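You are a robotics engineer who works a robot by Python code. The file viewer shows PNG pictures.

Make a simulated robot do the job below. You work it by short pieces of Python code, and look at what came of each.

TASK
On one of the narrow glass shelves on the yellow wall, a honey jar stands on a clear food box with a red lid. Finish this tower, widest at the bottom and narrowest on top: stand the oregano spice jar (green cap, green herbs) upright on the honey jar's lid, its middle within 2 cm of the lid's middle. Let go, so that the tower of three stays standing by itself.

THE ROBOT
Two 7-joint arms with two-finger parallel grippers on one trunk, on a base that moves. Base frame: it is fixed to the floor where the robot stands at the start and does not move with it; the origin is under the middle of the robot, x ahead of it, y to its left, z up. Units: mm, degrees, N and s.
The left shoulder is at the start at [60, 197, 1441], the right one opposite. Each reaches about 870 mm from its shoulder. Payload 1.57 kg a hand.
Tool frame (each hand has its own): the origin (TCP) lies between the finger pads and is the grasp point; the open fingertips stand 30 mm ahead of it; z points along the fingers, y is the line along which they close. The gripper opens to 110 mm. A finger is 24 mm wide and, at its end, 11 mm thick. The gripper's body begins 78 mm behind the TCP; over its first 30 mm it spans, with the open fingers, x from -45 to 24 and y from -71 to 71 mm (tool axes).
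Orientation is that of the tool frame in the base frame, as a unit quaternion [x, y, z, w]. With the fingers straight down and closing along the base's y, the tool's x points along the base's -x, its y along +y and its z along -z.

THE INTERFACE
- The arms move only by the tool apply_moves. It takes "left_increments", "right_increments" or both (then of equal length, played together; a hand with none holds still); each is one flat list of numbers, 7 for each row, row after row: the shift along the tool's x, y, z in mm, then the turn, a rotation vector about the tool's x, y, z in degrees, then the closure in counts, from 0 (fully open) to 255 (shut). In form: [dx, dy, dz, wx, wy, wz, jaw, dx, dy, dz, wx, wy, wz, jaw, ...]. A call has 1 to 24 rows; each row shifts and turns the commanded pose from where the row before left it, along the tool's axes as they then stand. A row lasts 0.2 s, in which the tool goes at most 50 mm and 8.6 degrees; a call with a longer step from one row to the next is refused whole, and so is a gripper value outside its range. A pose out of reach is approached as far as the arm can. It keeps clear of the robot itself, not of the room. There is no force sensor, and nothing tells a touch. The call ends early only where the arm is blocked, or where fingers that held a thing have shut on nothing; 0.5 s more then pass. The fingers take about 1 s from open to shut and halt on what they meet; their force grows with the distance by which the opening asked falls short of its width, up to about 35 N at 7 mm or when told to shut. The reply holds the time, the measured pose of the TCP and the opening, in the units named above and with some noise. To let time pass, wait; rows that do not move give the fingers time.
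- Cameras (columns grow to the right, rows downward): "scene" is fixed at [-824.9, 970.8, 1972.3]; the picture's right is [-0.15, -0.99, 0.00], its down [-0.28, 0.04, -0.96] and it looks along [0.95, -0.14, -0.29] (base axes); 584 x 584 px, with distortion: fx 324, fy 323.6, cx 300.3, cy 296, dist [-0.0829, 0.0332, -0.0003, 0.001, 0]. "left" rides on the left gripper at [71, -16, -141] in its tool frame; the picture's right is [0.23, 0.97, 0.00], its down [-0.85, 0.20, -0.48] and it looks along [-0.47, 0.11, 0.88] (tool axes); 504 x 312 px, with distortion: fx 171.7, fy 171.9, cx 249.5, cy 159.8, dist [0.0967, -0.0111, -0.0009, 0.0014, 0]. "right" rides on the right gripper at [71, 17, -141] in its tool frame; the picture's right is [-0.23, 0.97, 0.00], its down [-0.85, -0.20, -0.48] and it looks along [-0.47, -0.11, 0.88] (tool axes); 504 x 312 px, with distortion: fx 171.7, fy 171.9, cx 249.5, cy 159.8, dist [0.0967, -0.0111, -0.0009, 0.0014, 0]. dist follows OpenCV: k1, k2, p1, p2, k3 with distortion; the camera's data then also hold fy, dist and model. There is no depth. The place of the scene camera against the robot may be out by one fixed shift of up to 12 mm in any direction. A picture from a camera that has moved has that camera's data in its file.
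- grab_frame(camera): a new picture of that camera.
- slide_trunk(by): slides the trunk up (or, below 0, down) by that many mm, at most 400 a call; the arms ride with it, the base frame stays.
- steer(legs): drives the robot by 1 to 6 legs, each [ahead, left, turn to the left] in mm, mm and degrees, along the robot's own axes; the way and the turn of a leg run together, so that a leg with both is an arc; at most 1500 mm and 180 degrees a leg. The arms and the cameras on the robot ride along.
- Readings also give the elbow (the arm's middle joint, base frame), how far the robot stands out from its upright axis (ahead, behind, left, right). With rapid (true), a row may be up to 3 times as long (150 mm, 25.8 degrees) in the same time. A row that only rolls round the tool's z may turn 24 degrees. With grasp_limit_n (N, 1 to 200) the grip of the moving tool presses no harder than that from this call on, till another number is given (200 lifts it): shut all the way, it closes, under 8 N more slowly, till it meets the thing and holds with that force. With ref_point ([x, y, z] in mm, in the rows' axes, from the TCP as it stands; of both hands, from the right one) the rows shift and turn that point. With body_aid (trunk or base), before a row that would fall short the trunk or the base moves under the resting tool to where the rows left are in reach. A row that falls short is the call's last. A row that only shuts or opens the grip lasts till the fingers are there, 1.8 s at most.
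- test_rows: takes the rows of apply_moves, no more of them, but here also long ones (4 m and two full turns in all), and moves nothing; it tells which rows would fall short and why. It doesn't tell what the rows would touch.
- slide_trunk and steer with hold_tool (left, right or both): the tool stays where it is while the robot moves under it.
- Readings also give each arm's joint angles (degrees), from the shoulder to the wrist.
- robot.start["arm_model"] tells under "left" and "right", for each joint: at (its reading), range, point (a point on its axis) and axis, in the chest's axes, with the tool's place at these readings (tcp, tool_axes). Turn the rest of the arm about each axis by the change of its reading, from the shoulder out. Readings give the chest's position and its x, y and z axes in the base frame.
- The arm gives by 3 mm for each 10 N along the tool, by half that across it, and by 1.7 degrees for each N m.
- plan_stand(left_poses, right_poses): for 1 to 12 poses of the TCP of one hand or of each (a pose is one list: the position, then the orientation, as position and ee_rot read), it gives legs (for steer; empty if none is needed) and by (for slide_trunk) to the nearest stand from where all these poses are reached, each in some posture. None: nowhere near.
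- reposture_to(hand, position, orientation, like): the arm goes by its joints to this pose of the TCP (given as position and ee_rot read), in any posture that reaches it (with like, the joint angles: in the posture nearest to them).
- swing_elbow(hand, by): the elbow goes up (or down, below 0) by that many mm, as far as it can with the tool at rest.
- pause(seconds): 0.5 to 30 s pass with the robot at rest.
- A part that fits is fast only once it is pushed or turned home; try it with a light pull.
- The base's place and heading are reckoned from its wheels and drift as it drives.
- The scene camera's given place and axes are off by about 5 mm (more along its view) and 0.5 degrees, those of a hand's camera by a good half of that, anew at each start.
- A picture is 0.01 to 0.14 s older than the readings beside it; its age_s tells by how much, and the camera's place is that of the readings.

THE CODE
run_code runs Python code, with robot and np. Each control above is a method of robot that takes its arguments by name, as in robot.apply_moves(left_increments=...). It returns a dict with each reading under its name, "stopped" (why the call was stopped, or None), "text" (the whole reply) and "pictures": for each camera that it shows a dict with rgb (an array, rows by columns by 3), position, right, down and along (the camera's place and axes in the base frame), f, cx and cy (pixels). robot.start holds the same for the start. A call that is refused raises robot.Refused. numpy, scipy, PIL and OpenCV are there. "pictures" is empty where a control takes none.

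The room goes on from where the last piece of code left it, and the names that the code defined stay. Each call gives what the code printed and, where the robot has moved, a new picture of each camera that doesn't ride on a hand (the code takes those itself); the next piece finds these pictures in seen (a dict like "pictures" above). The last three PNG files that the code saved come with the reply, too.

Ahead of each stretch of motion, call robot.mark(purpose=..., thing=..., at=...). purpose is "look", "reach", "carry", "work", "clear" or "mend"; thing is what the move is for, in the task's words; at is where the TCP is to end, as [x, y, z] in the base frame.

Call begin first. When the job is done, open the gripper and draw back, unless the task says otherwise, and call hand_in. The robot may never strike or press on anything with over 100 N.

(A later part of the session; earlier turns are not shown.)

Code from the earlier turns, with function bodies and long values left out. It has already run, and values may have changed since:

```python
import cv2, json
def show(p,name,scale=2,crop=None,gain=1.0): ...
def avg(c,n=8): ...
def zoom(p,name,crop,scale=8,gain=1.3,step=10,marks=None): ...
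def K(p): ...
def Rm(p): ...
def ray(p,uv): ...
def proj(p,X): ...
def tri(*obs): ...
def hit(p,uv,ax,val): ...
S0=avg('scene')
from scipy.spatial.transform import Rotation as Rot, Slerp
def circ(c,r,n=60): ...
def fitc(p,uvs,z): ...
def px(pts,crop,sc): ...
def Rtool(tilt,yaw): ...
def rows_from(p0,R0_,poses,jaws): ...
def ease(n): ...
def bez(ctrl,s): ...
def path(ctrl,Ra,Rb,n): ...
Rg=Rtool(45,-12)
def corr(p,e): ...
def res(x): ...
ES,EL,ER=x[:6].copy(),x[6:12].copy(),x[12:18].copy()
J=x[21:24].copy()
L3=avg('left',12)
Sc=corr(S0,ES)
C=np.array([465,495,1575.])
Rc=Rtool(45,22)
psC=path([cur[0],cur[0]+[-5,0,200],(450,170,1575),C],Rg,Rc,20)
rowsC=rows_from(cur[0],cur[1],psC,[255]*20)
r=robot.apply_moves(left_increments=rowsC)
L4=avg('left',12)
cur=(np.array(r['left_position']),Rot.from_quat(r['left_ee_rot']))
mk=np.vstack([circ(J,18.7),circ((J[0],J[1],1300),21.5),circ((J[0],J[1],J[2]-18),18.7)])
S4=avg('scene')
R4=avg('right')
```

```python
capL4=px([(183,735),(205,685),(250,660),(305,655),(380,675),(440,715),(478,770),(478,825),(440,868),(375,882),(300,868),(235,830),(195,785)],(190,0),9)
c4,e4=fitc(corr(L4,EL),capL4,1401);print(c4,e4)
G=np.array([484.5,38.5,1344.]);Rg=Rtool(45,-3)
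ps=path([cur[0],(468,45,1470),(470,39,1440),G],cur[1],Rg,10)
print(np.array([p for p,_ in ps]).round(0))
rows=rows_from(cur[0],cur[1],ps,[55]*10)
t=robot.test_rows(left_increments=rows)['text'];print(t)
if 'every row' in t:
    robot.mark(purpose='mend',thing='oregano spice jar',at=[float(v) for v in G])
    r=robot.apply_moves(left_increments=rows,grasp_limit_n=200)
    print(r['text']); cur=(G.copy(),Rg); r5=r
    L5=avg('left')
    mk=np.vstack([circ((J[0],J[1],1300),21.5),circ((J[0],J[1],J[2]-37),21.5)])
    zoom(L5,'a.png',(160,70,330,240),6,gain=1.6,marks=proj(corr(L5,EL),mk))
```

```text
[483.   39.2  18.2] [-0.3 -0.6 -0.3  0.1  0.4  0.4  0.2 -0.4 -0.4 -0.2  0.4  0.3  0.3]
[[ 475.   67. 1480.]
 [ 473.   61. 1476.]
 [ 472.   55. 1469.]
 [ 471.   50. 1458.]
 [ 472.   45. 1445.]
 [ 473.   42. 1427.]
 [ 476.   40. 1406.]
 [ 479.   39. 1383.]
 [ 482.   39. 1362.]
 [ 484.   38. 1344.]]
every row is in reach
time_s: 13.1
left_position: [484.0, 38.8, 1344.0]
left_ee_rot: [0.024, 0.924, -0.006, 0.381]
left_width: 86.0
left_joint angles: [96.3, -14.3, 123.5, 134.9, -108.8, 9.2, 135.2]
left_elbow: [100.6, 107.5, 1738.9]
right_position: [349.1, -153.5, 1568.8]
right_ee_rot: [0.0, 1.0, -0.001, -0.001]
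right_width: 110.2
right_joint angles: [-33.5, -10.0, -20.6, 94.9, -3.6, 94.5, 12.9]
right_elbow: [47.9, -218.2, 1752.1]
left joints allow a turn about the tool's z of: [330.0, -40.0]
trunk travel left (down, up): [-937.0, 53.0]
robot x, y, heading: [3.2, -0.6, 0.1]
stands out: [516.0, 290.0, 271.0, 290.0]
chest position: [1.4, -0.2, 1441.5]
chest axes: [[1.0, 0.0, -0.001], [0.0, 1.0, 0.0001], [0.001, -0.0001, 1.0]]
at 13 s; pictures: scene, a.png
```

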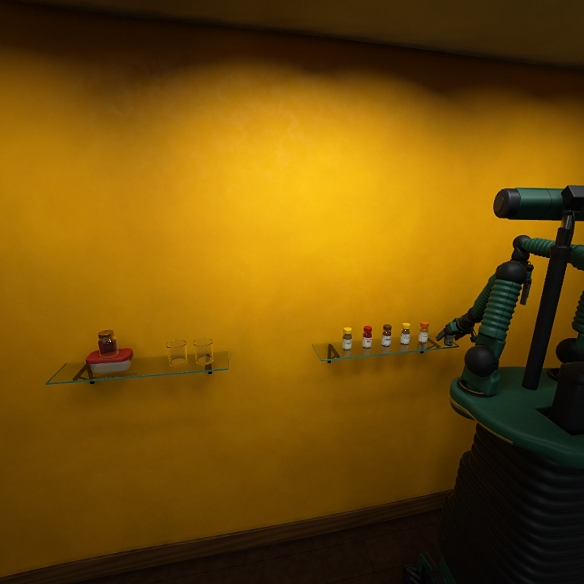

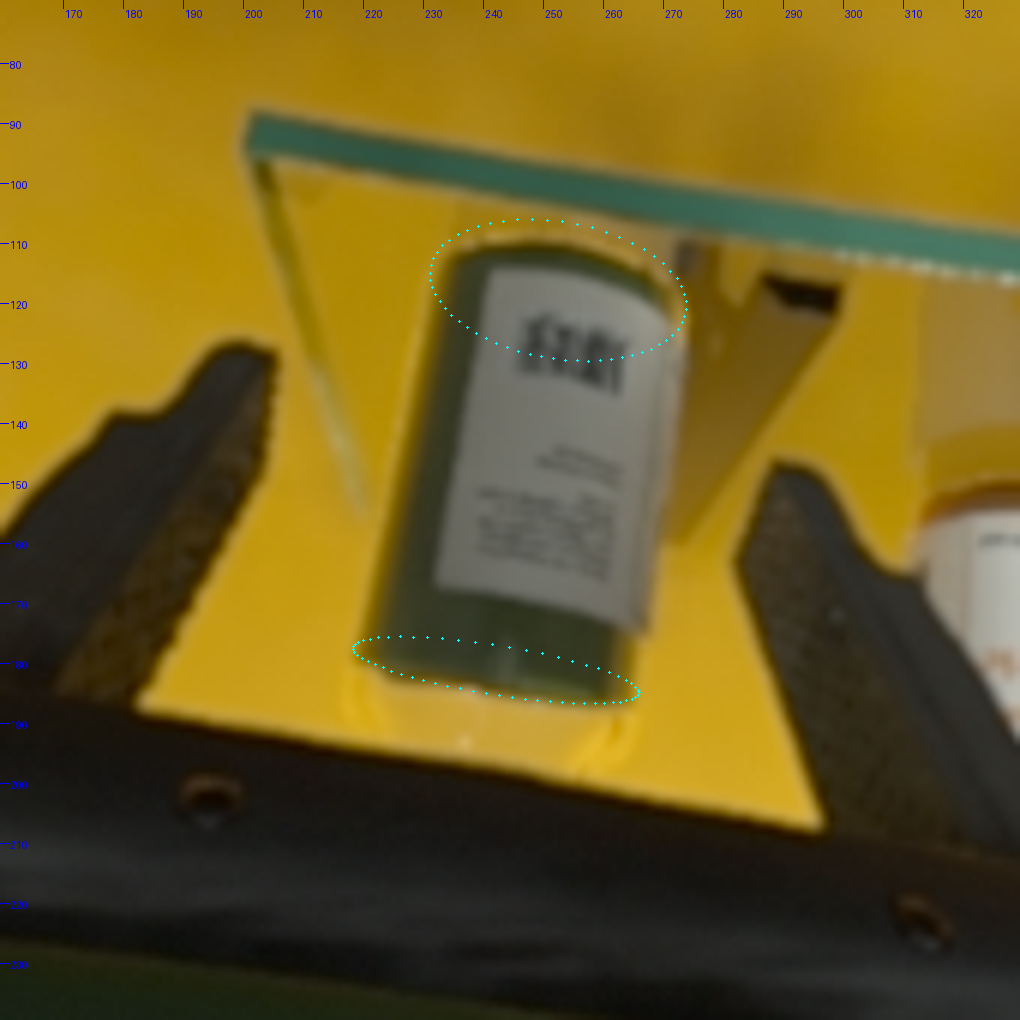

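```python
r=robot.apply_moves(left_increments=[0,0,0,0,0,0,255]);r6=r
print(r['time_s'],r['left_position'],r['left_ee_rot'],r['left_width'],r['stopped'])
L6=avg('left',10)
zoom(L6,'a.png',(190,70,310,210),7,gain=1.6)
if 36<r['left_width']<48:
    U=G+[0,0,15]
    robot.mark(purpose='carry',thing='oregano spice jar',at=[float(v) for v in U])
    r=robot.apply_moves(left_increments=rows_from(cur[0],cur[1],path([G,U],Rg,Rg,3),[255]*3));r7=r
    print(r['text']);cur=(U.copy(),Rg)
    L7=avg('left',10)
    zoom(L7,'b.png',(190,70,310,210),7,gain=1.6)
```

```text
14.4 [483.7, 37.7, 1341.6] [0.023, 0.924, -0.009, 0.382] 42.3 None
time_s: 15.6
left_position: [484.8, 39.4, 1358.8]
left_ee_rot: [0.024, 0.924, -0.009, 0.382]
left_width: 42.3
left_joint angles: [88.1, -12.8, 114.7, 134.4, -92.6, 8.2, 118.1]
left_elbow: [90.3, 113.5, 1739.5]
right_position: [350.3, -154.6, 1567.9]
right_ee_rot: [0.0, 1.0, -0.001, -0.001]
right_width: 110.2
right_joint angles: [-33.5, -10.0, -20.6, 94.8, -3.5, 94.6, 12.9]
right_elbow: [47.5, -220.3, 1756.5]
left joints allow a turn about the tool's z of: [310.0, -60.0]
trunk travel left (down, up): [-937.0, 53.0]
robot x, y, heading: [3.1, -0.8, 0.1]
stands out: [515.0, 290.0, 266.0, 291.0]
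chest position: [1.4, -1.7, 1441.1]
chest axes: [[1.0, 0.0, -0.0014], [0.0, 1.0, 0.0005], [0.0014, -0.0005, 1.0]]
at 16 s; pictures: scene, a.png, b.png
```

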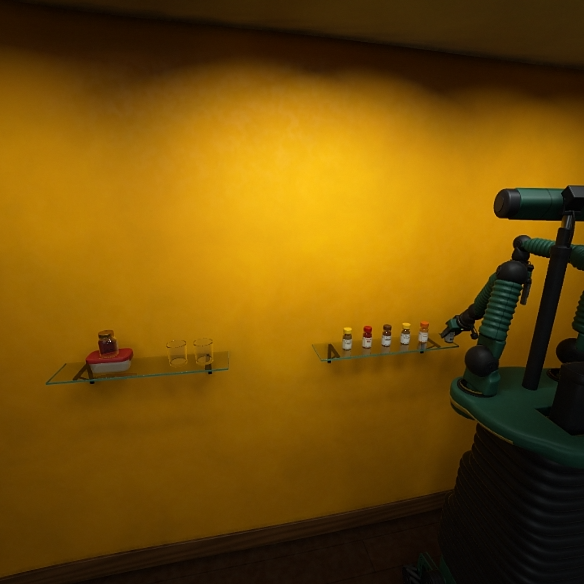

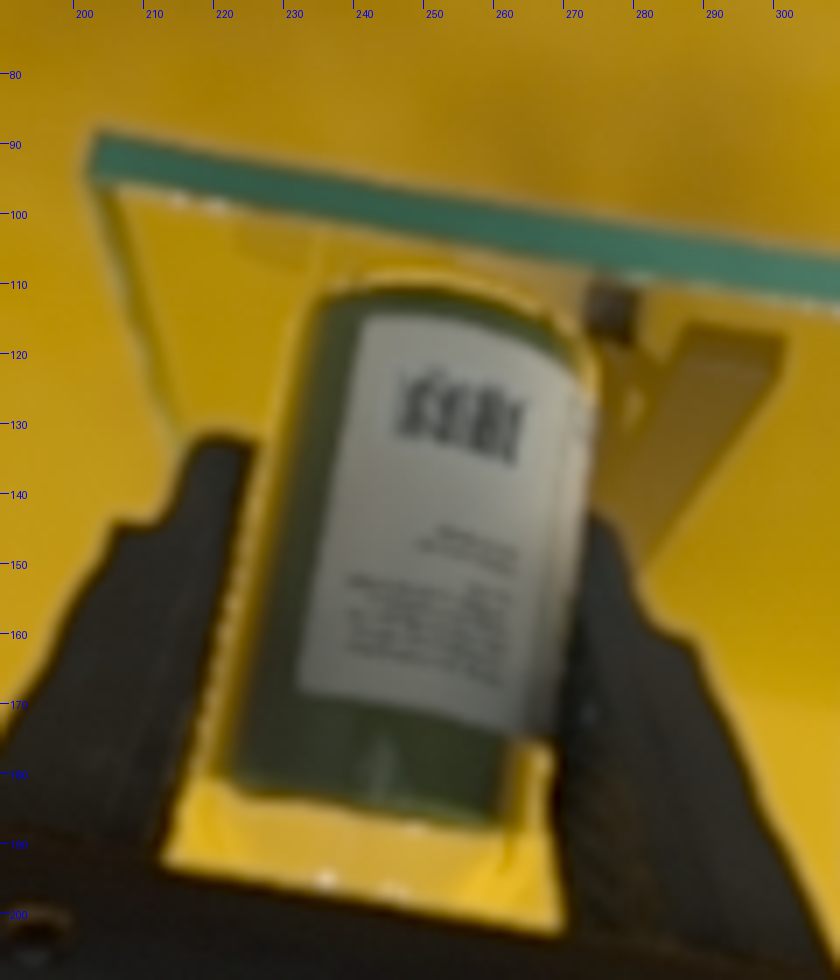

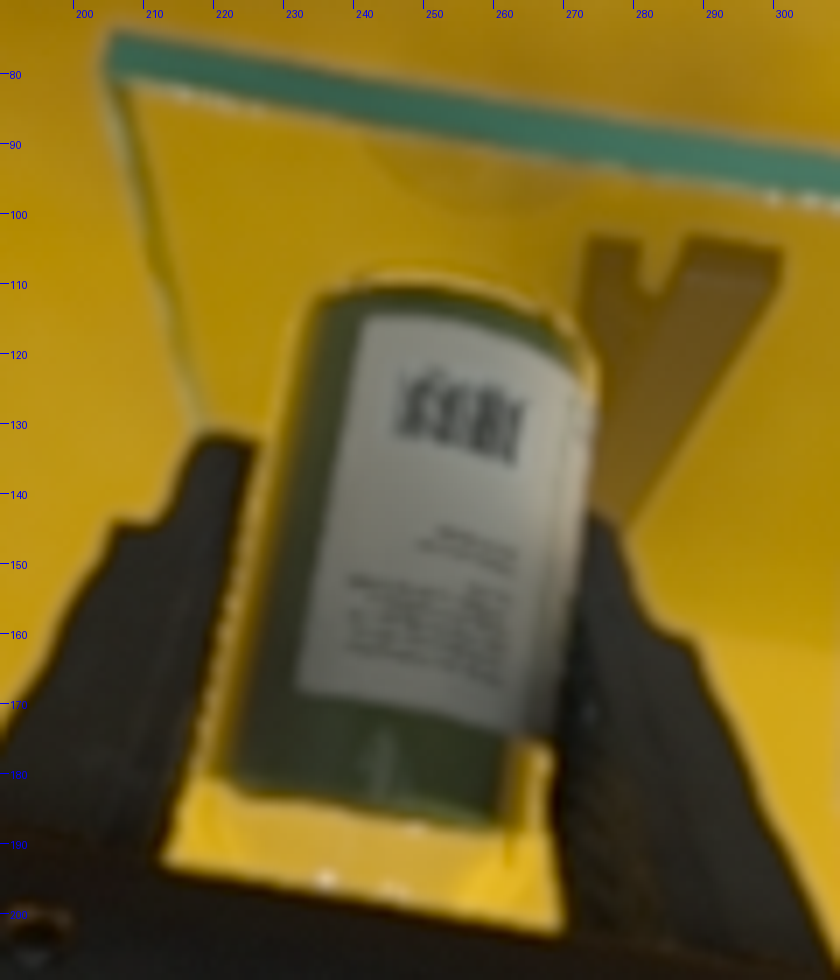

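```python
def shift(A,B):
    a=A['rgb'][112:176,232:268].mean(2).astype(np.float32);b=B['rgb'][112:176,232:268].mean(2).astype(np.float32)
    W=np.eye(2,3,dtype=np.float32)
    cc,W=cv2.findTransformECC(a,b,W,cv2.MOTION_TRANSLATION,(3,100,1e-6),None,1);return round(cc,3),W[:,2].round(2)
sh=shift(L6,L7);print(sh,L6['position'],L7['position'],L5['position'])
C=np.array([465,495,1570.]);Rc=Rtool(45,22)
psC=path([cur[0],cur[0]+[0,0,185],(470,170,1570),C],Rg,Rc,20)
rowsC=rows_from(cur[0],cur[1],psC,[255]*20)
t=robot.test_rows(left_increments=rowsC)['text'];print(t)
if abs(sh[1]).max()<0.4 and 'every row' in t:
    robot.mark(purpose='carry',thing='oregano spice jar',at=[float(v) for v in C])
    r=robot.apply_moves(left_increments=rowsC)
    print(r['text']); cur=(C.copy(),Rc); r8=r
    L8=avg('left',10)
    zoom(L8,'a.png',(190,70,310,210),7,gain=1.6)
    zoom(L8,'b.png',(0,0,504,312),2.5,step=50,gain=1.6)
    print(shift(L6,L8))
```

```text
(0.998, array([-0.04, -0.  ], dtype=float32)) [ 335.    28.6 1392.8] [ 334.9   29.4 1408.4] [ 334.1   29.5 1393.6]
every row is in reach
time_s: 20.9
left_position: [464.2, 493.2, 1570.2]
left_ee_rot: [-0.176, 0.908, 0.072, 0.373]
left_width: 42.3
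left_joint angles: [108.0, 55.1, 119.0, 100.3, -70.8, 67.7, 31.0]
left_elbow: [12.0, 440.7, 1631.7]
right_position: [349.7, -152.2, 1568.7]
right_ee_rot: [0.0, 1.0, -0.002, -0.001]
right_width: 110.2
right_joint angles: [-33.5, -10.0, -20.7, 94.8, -3.5, 94.6, 12.7]
right_elbow: [47.5, -220.3, 1756.5]
left joints allow a turn about the tool's z of: [200.0, -170.0]
trunk travel left (down, up): [-937.0, 53.0]
robot x, y, heading: [3.1, -0.8, 0.1]
stands out: [504.0, 291.0, 533.0, 288.0]
chest position: [1.1, 1.8, 1441.2]
chest axes: [[1.0, 0.0, -0.0011], [0.0, 1.0, -0.0015], [0.0011, 0.0015, 1.0]]
(0.968, array([-0.12, -0.02], dtype=float32))
at 21 s; pictures: scene, a.png, b.png
```

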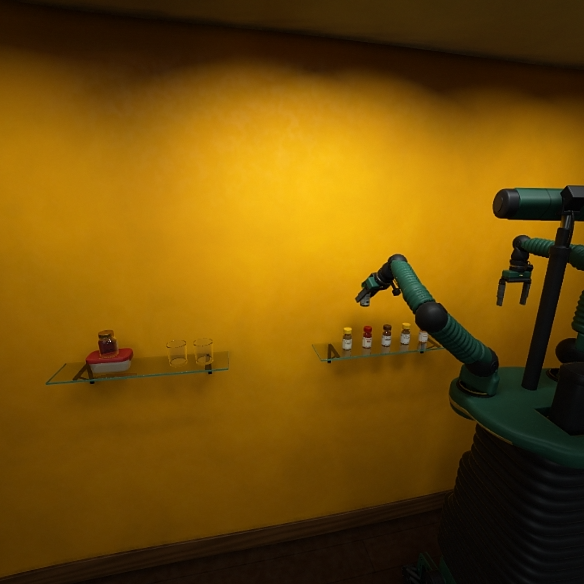

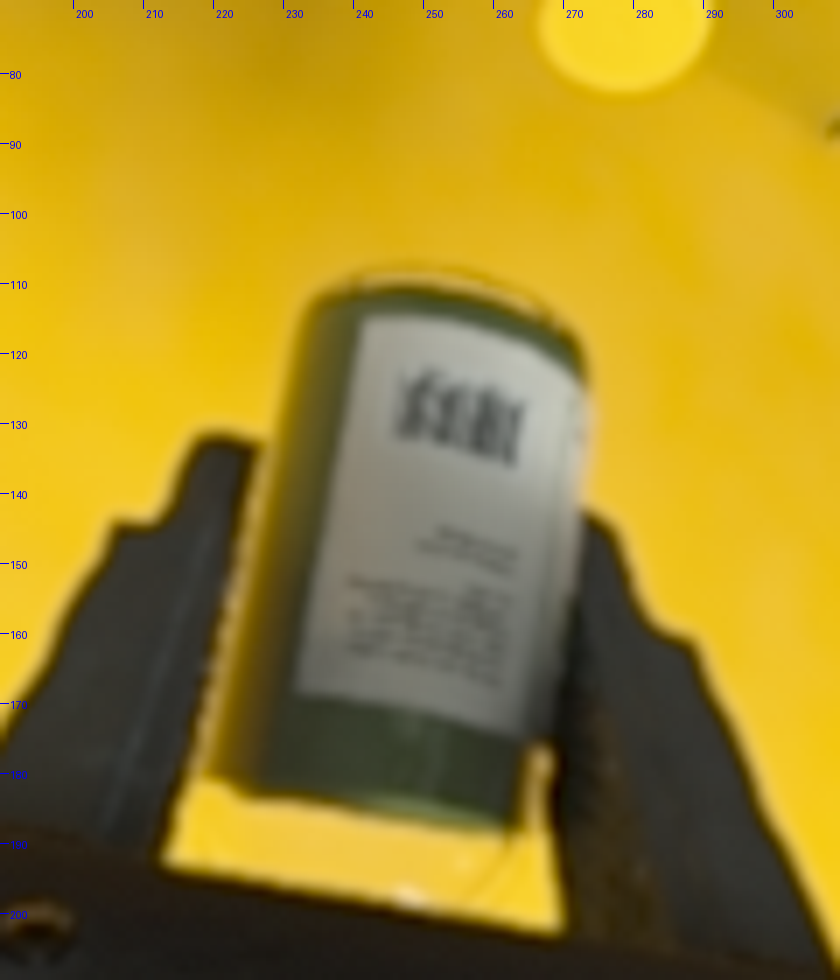

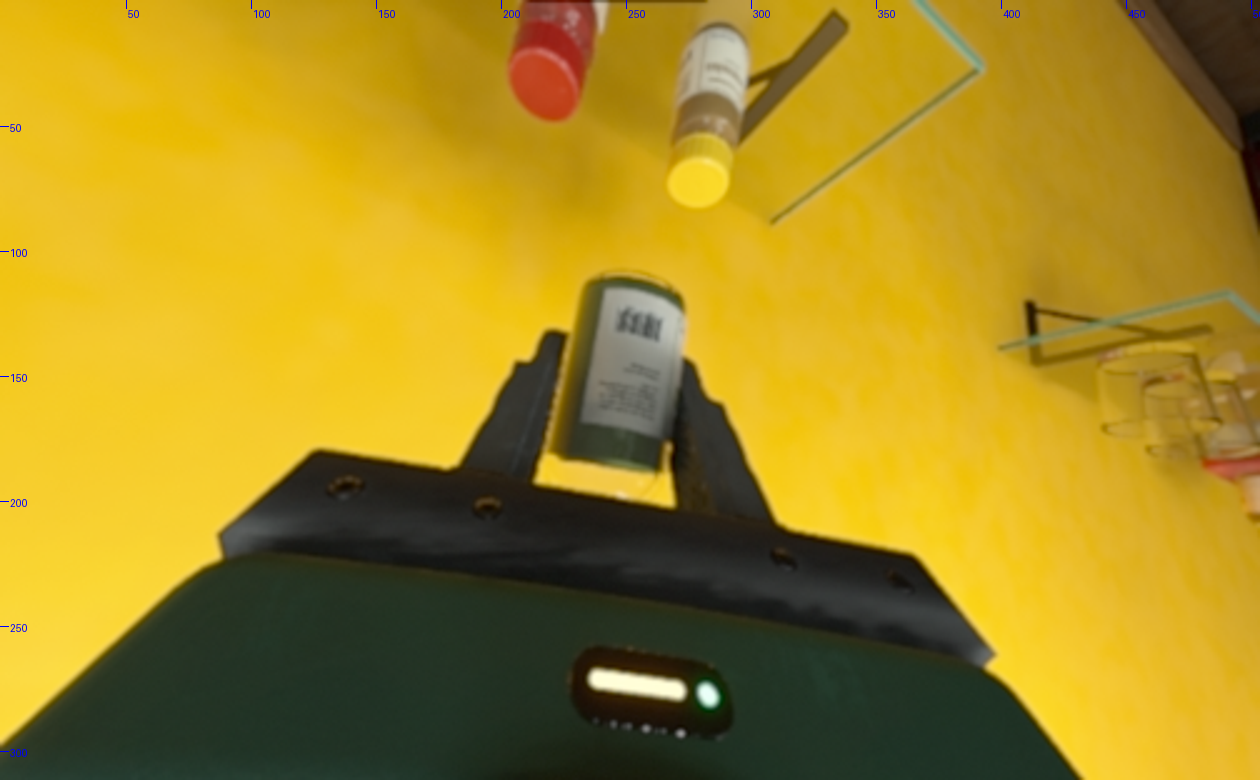

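```python
print('dark thing on floor at',hit(corr(L8,EL),(1243/2.5,140/2.5),2,0))
print('left shelf FR',tri((corr(L8,EL),(1229/2.5,294/2.5)),(Sc,(228,368.5))))
robot.mark(purpose='carry',thing='oregano spice jar',at=[402.,1525.,1570.])
r=robot.steer(legs=[[-60,1030,0]]);r9=r
print(r['text'])
L9=avg('left',12);S9=avg('scene');R9=avg('right')
print(shift(L6,L9))
zoom(L9,'a.png',(0,0,504,312),2.5,step=50,gain=1.4)
zoom(S9,'b.png',(50,270,190,395),8)
zoom(R9,'c.png',(0,0,504,312),2.5,step=50,gain=1.4)
```

```text
dark thing on floor at [ 475.6 2644.7    0. ]
left shelf FR (array([ 398.8, 1084.3, 1296.9]), [1.0, 1.0])
time_s: 26.9
left_position: [395.4, 1521.5, 1570.2]
left_ee_rot: [-0.18, 0.907, 0.074, 0.374]
left_width: 42.3
left_joint angles: [107.9, 55.1, 119.0, 100.2, -70.8, 67.7, 31.0]
left_elbow: [-54.1, 1464.0, 1630.8]
right_position: [285.8, 878.6, 1568.4]
right_ee_rot: [-0.004, 1.0, -0.002, -0.001]
right_width: 110.2
right_joint angles: [-33.5, -9.9, -20.7, 94.8, -3.5, 94.6, 12.8]
right_elbow: [-12.6, 806.8, 1751.5]
trunk travel left (down, up): [-936.0, 54.0]
robot x, y, heading: [-68.6, 1024.2, 0.6]
stands out: [504.0, 298.0, 534.0, 287.0]
chest position: [-62.9, 1028.3, 1440.9]
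chest axes: [[1.0, 0.0087, -0.0013], [-0.0087, 1.0, -0.0022], [0.0013, 0.0022, 1.0]]
(0.913, array([-0.22, -0.11], dtype=float32))
at 27 s; pictures: scene, a.png, b.png, c.png
```

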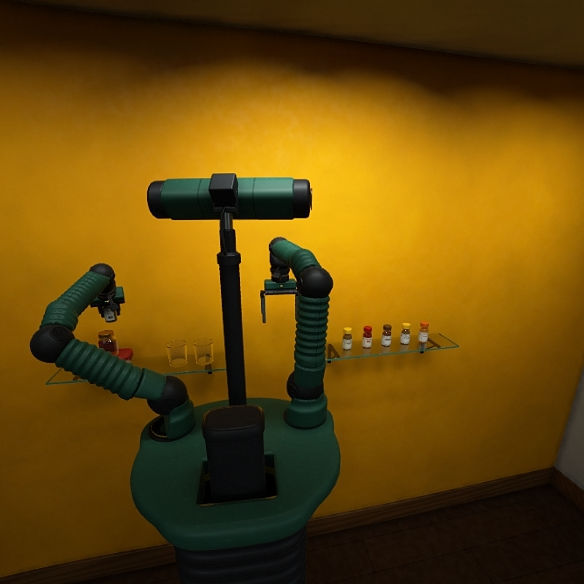

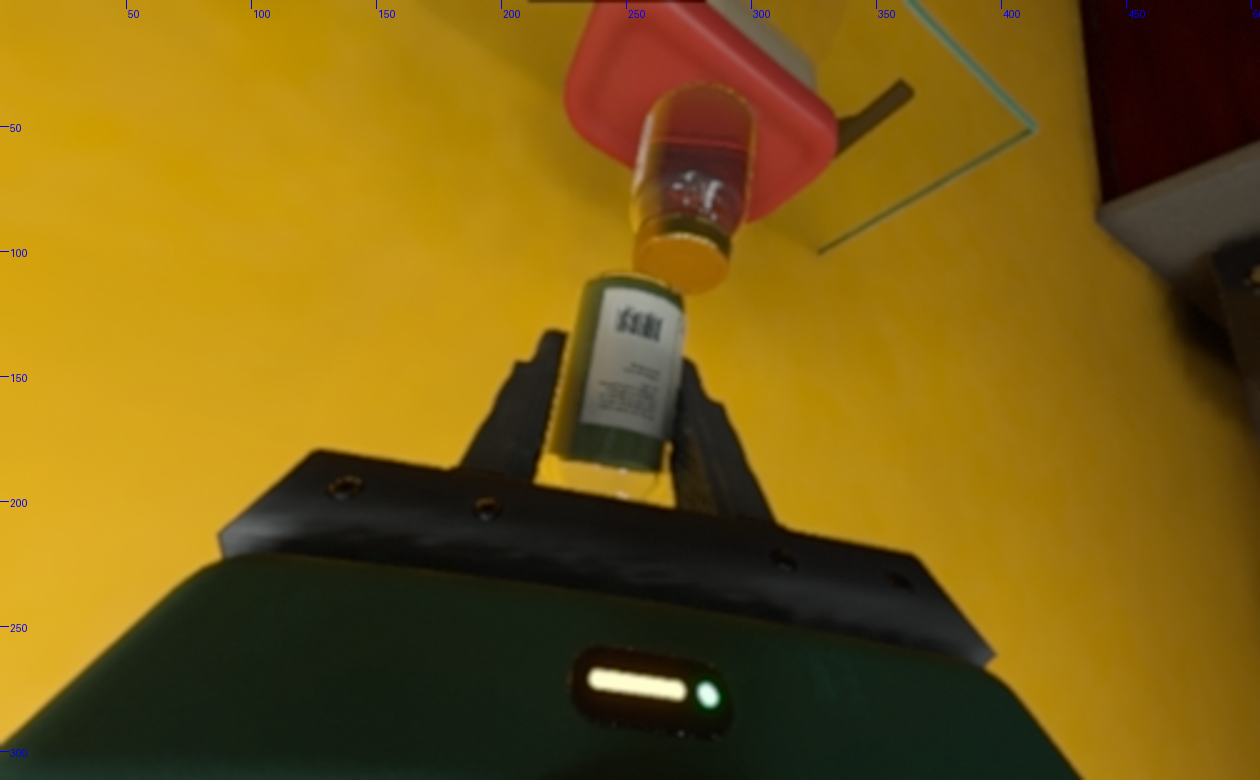

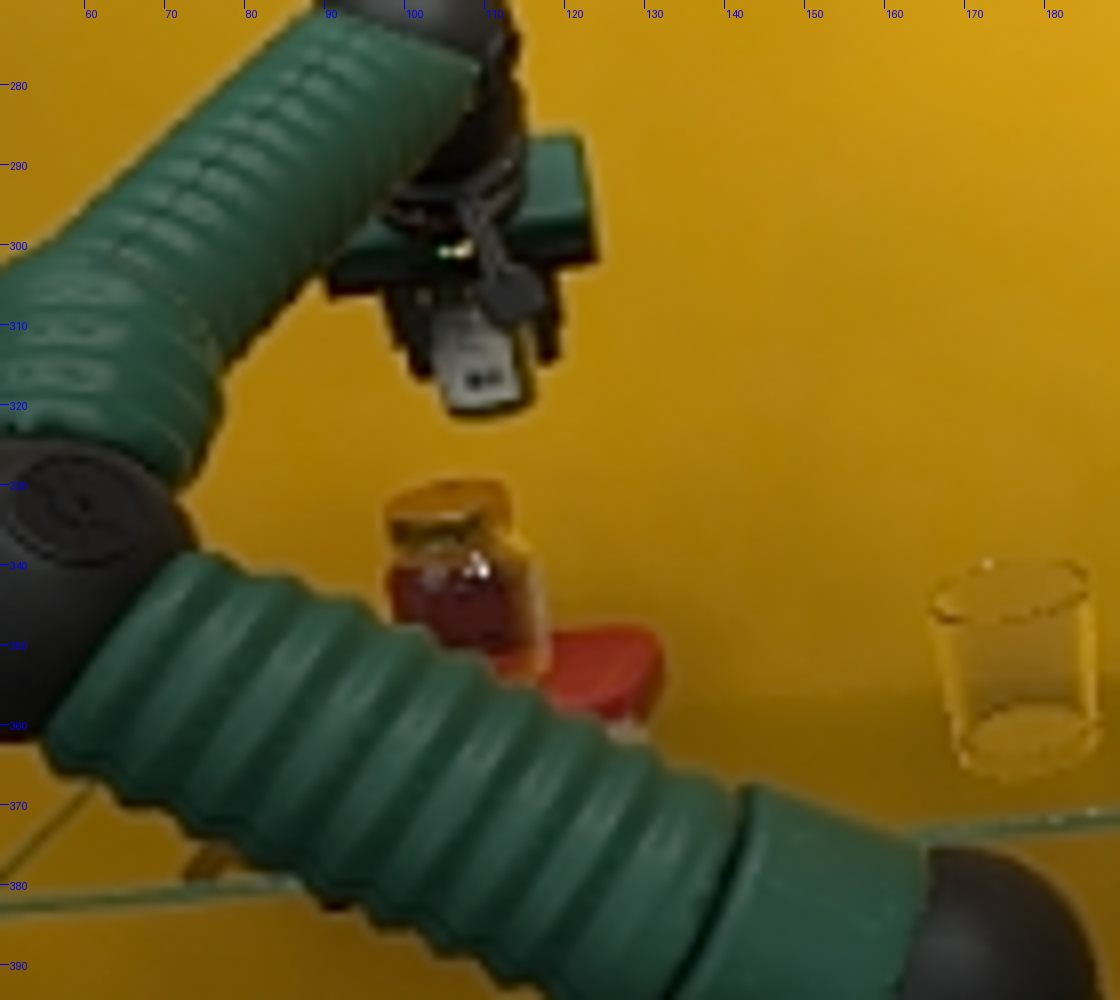

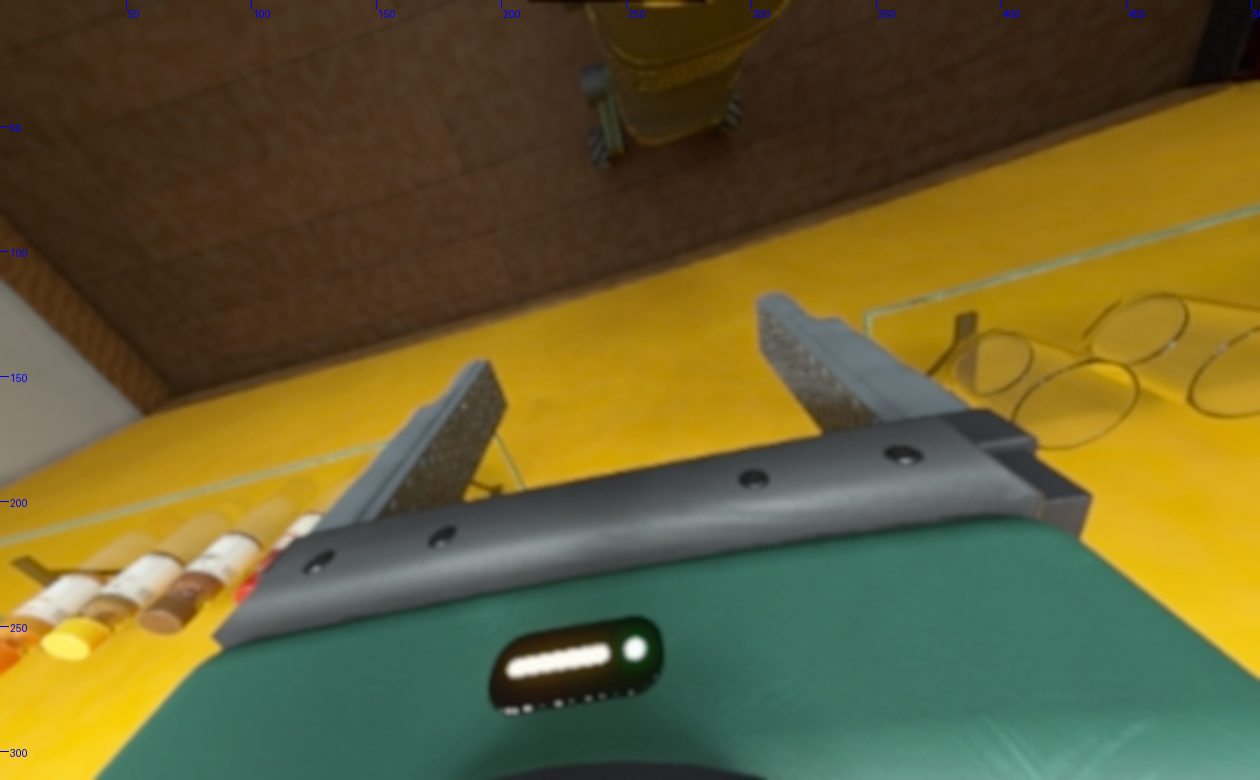

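```python
Lc=corr(L9,EL)
print('FL',hit(Lc,(1036/2.5,128/2.5),2,1297),hit(Sc,(45.8,383.3),2,1297))
print('BL',hit(Lc,(818/2.5,253/2.5),2,1297),hit(Sc,(65.6,363.3),2,1297))
print('FR',hit(corr(R9,ER),(867/2.5,317/2.5),2,1297),hit(Sc,(228,368.5),2,1297))
p9=np.array(r9['left_position'])
mk=np.vstack([circ(p9+[0,0,-43],21.5,30)])
zoom(S9,'b.png',(85,300,135,360),18,marks=np.vstack([proj(Sc,mk),proj(Sc,Lc['position'])]))
zoom(L9,'a.png',(230,60,320,135),12,gain=1.2,marks=proj(Lc,mk))
```

```text
FL [ 349.5 1790.2 1297. ] [ 363.  1785.4 1297. ]
BL [ 517.1 1800.6 1297. ] [ 526.  1794.7 1297. ]
FR [ 398.6 1092.3 1297. ] [ 400.5 1084.8 1297. ]
at 27 s; pictures: b.png, a.png
```

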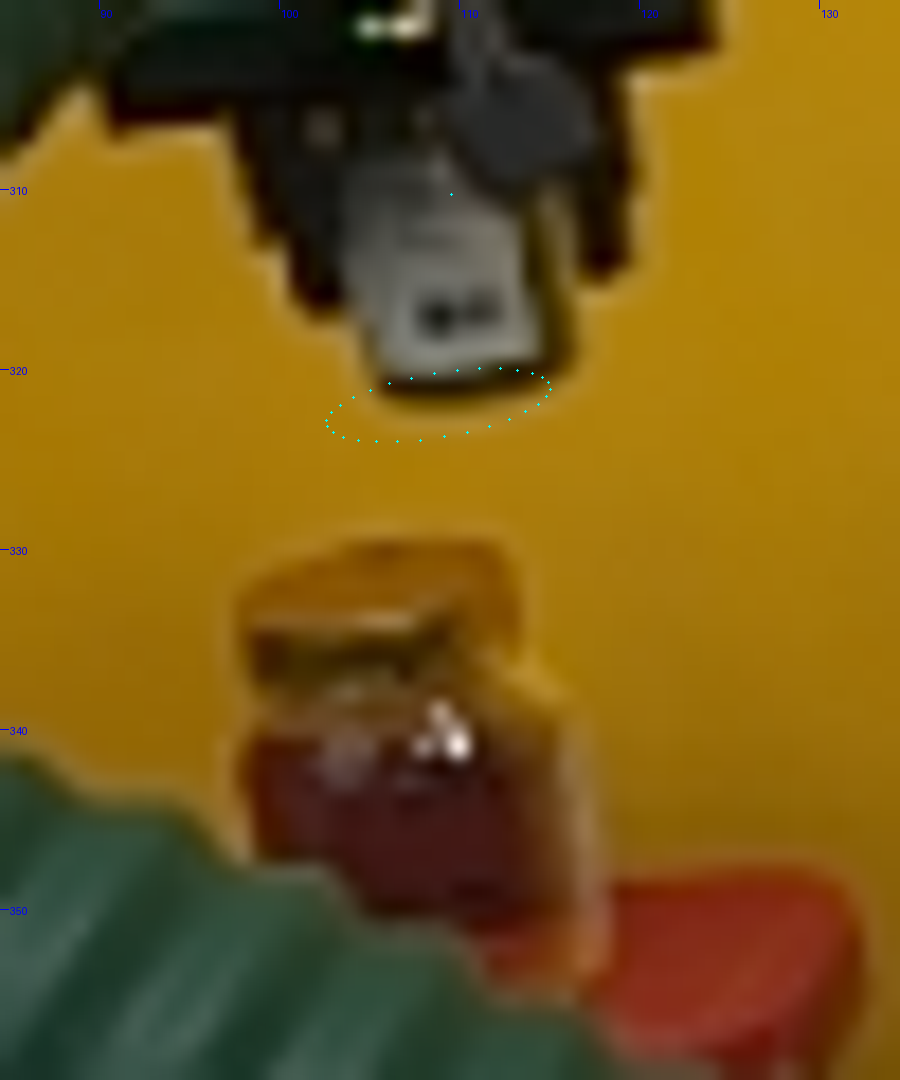

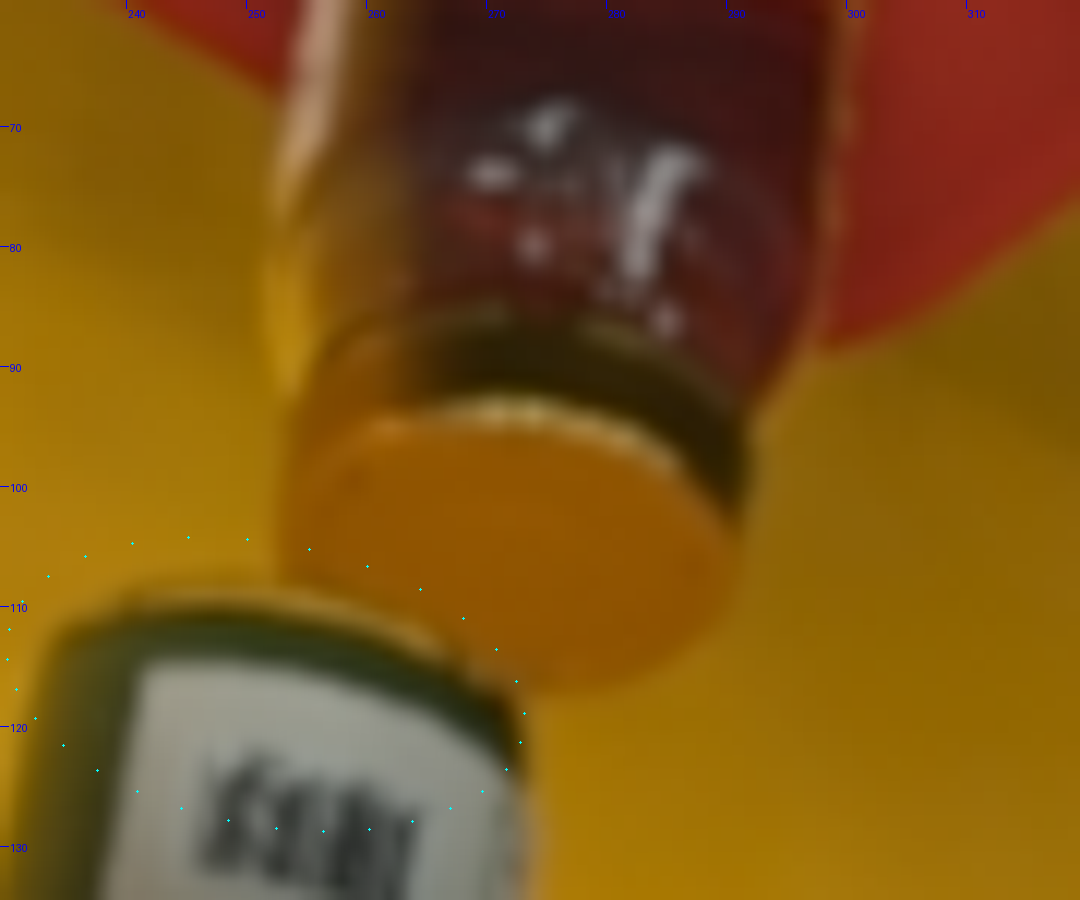

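```python
D=np.array([-9,6,0.])
Sd=dict(Sc);Sd['position']=Sc['position']+D
lid9=px([(283,540),(300,485),(345,445),(400,422),(460,410),(530,408),(600,425),(670,462),(720,510),(738,570),(718,630),(660,675),(580,695)],(230,60),12)
for z in (1450,1455,1460,1465,1470):
    c,e=fitc(Lc,lid9,z);print(z,c,np.abs(e).max(),proj(Sd,[c[0],c[1],z]).round(1))
lidS=px([(238,612),(270,580),(340,550),(420,538),(490,545),(515,570),(480,600),(400,622),(320,628),(260,625)],(85,300),18)
for z in (1455,1460,1465): print(z,fitc(Sd,lidS,z)[0])
c,_=fitc(Lc,lid9,1461)
mk=np.vstack([circ(p9+[0,0,-43],21.5,30),circ((c[0],c[1],1461),c[2],40)])
zoom(S9,'b.png',(85,300,135,360),18,marks=np.vstack([proj(Sd,mk),proj(Sd,Lc['position'])]))
```

```text
1450 [ 458.4 1586.6   30.6] 0.7 [[104.4 333.9]]
1455 [ 452.5 1582.6   29.6] 0.7 [[104.6 333.3]]
1460 [ 446.6 1578.5   28.7] 0.7 [[104.8 332.7]]
1465 [ 440.7 1574.5   27.8] 0.7 [[105.  332.1]]
1470 [ 434.8 1570.5   26.9] 0.7 [[105.2 331.4]]
1455 [ 467.6 1584.3   27.9]
1460 [ 455.  1578.4   27.6]
1465 [ 442.4 1572.5   27.3]
at 27 s; pictures: b.png
```

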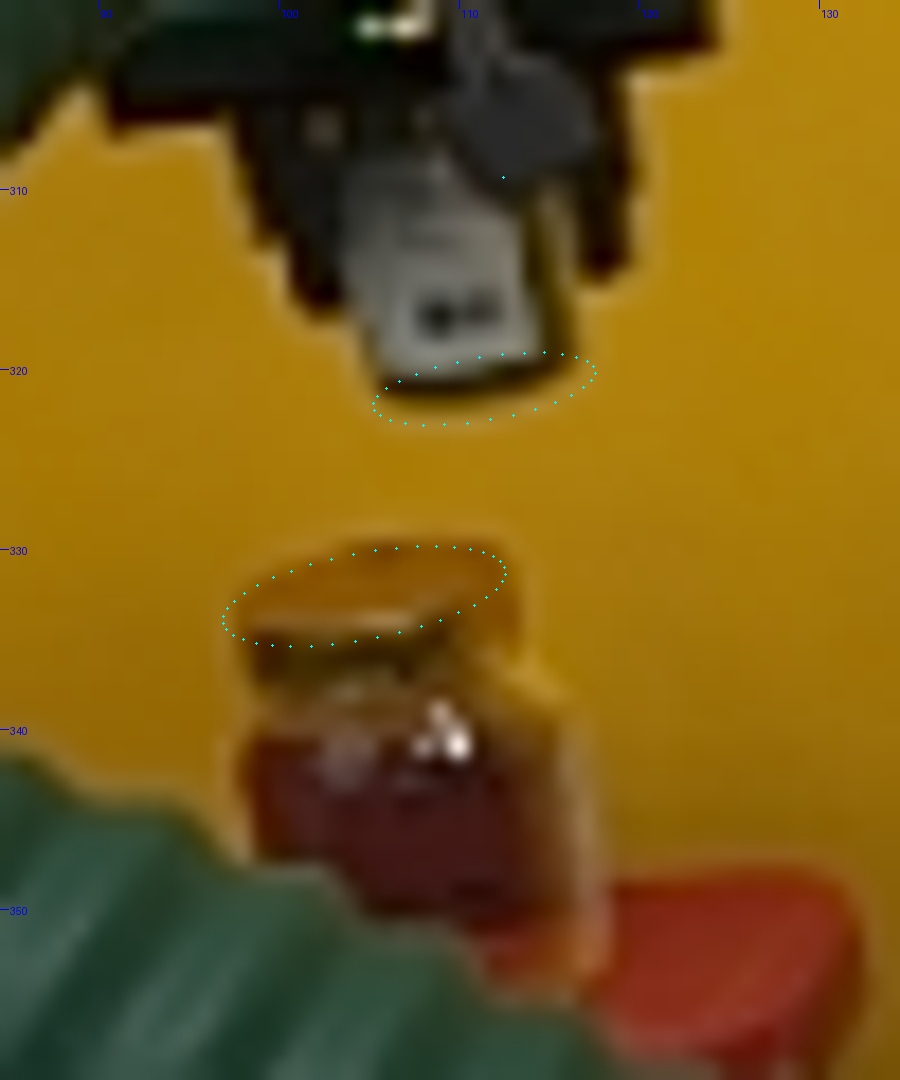

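```python
dyaw=np.degrees(np.arctan2(r9['chest axes'][0][1],r9['chest axes'][0][0]))
Rp=Rtool(45,22+dyaw)
print((Rp.inv()*Rot.from_quat(r9['left_ee_rot'])).as_rotvec(degrees=True))
cur=(p9.copy(),Rp)
H=np.array([441,1574,1543.])
ps=path([cur[0],(432,1564,1570),H],Rp,Rp,6)
robot.mark(purpose='carry',thing='oregano spice jar',at=[441.,1574.,1508.])
r=robot.apply_moves(left_increments=rows_from(cur[0],cur[1],ps,[255]*6));r10=r
print(r['text']);cur=(H.copy(),Rp)
L10=avg('left',12);S10=avg('scene',12)
print(shift(L6,L10),L10['position']-L9['position'])
p10=np.array(r['left_position'])
mk=np.vstack([circ(p10+[0,0,-43],21.5,30),circ((440.7,1574.5,1465),27.8,40)])
zoom(S10,'b.png',(85,300,135,360),18,marks=proj(Sd,mk))
zoom(L10,'a.png',(215,45,305,135),12,gain=1.2,marks=proj(corr(L10,EL),mk))
```

```text
[0.05751724 0.18715333 0.02492945]
time_s: 28.4
left_position: [441.2, 1574.1, 1544.4]
left_ee_rot: [-0.18, 0.907, 0.074, 0.373]
left_width: 42.3
left_joint angles: [98.4, 57.2, 107.8, 89.7, -74.0, 63.8, 25.0]
left_elbow: [-12.5, 1477.7, 1620.0]
right_position: [284.8, 877.0, 1568.4]
right_ee_rot: [-0.004, 1.0, -0.001, -0.001]
right_width: 110.2
right_joint angles: [-33.5, -10.1, -20.8, 94.9, -3.5, 94.6, 12.7]
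right_elbow: [-15.5, 804.6, 1756.2]
left joints allow a turn about the tool's z of: [190.0, -190.0]
trunk travel left (down, up): [-936.0, 54.0]
robot x, y, heading: [-68.6, 1023.9, 0.6]
stands out: [550.0, 298.0, 585.0, 288.0]
chest position: [-62.6, 1027.8, 1440.9]
chest axes: [[1.0, 0.0087, -0.0015], [-0.0087, 1.0, -0.0019], [0.0015, 0.0019, 1.0]]
(0.902, array([-0.22, -0.16], dtype=float32)) [ 45.3  51.  -27.4]
at 28 s; pictures: scene, b.png, a.png
```

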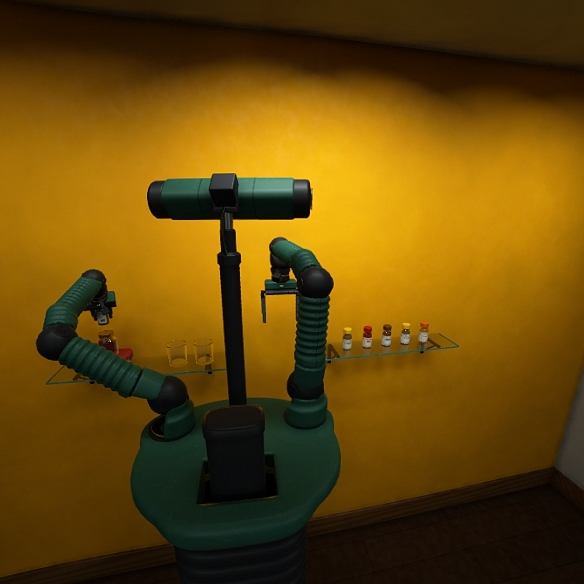

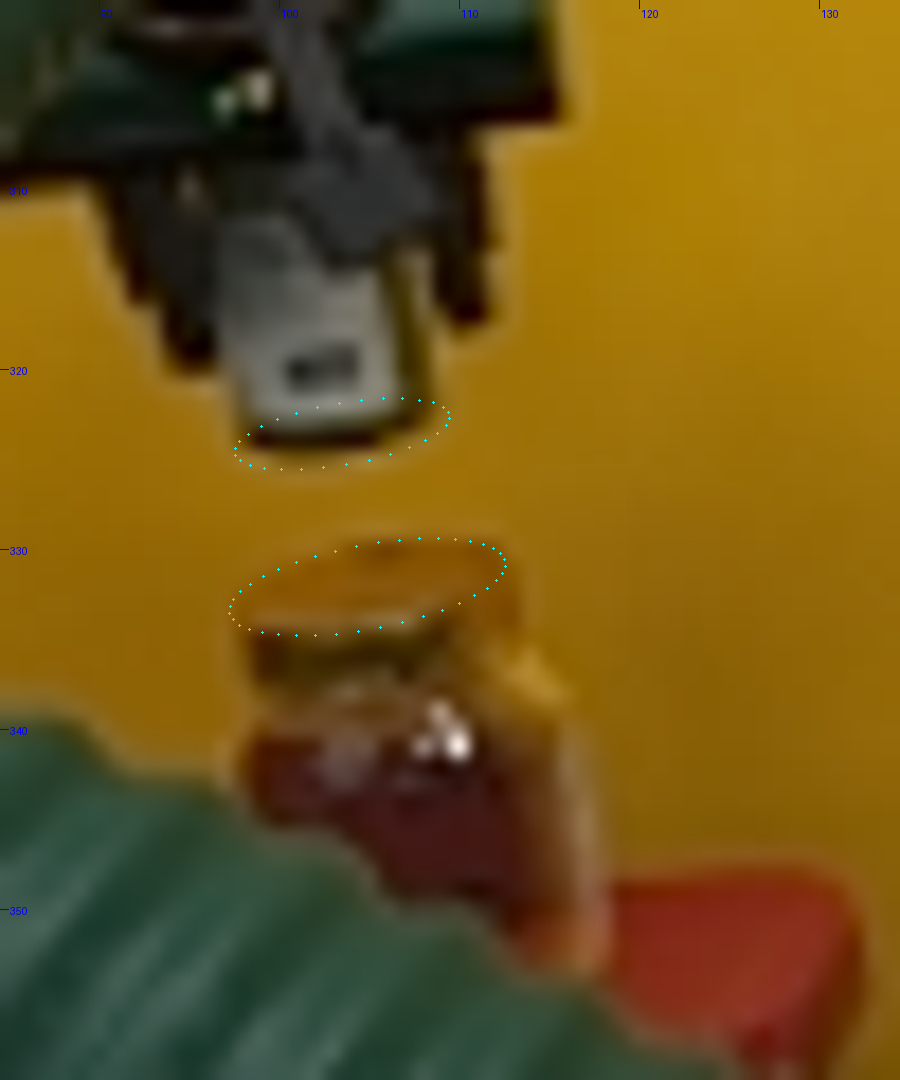

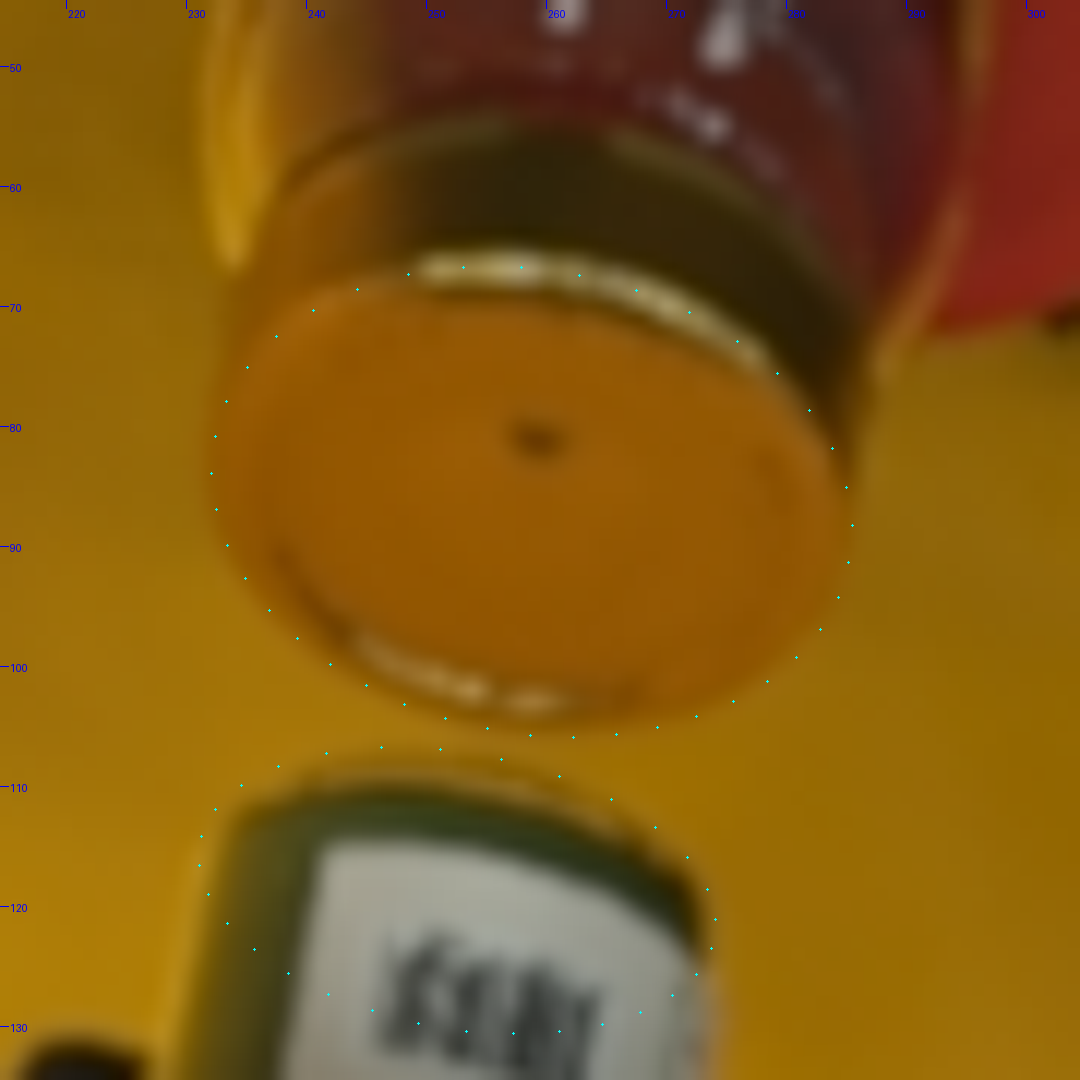

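```python
H2=np.array([441,1574.3,1516.])
r=robot.apply_moves(left_increments=rows_from(cur[0],cur[1],path([cur[0],H2],Rp,Rp,3),[255]*3));r11=r
print(r['left_position'],r['left_ee_rot'],r['left_width'],r['stopped']);cur=(H2.copy(),Rp)
L11=avg('left',16);S11=avg('scene',12)
print(shift(L6,L11),L9['position'],L10['position'],L11['position'])
p11=np.array(r['left_position'])
mk=np.vstack([circ(p11+[0,0,-43.5],21.5,30),circ((440.7,1574.5,1465),27.8,40)])
zoom(S11,'b.png',(85,300,135,360),18,marks=proj(Sd,mk))
zoom(L11,'a.png',(210,60,300,150),12,gain=1.2,marks=proj(corr(L11,EL),mk))
lid10=px([(208,470),(225,385),(280,318),(360,283),(450,268),(530,267),(620,286),(700,320),(765,362),(825,440),(850,520),(825,620),(760,682),(680,718),(570,730),(450,712),(340,665),(250,580)],(215,45),12)
for z in (1455,1460,1465,1470): print(z,fitc(Lc,lid9,z)[0],fitc(corr(L10,EL),lid10,z)[0])
```

```text
[441.1, 1575.2, 1516.1] [-0.18, 0.907, 0.074, 0.373] 42.3 None
(0.905, array([-0.21, -0.1 ], dtype=float32)) [ 264.7 1451.3 1621.3] [ 310.  1502.3 1593.9] [ 310.3 1502.2 1566.1]
1455 [ 452.5 1582.6   29.6] [ 451.1 1579.7   29.8]
1460 [ 446.6 1578.5   28.7] [ 445.7 1576.9   28.7]
1465 [ 440.7 1574.5   27.8] [ 440.3 1574.    27.6]
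1470 [ 434.8 1570.5   26.9] [ 435.  1571.2   26.5]
at 30 s; pictures: scene, b.png, a.png
```

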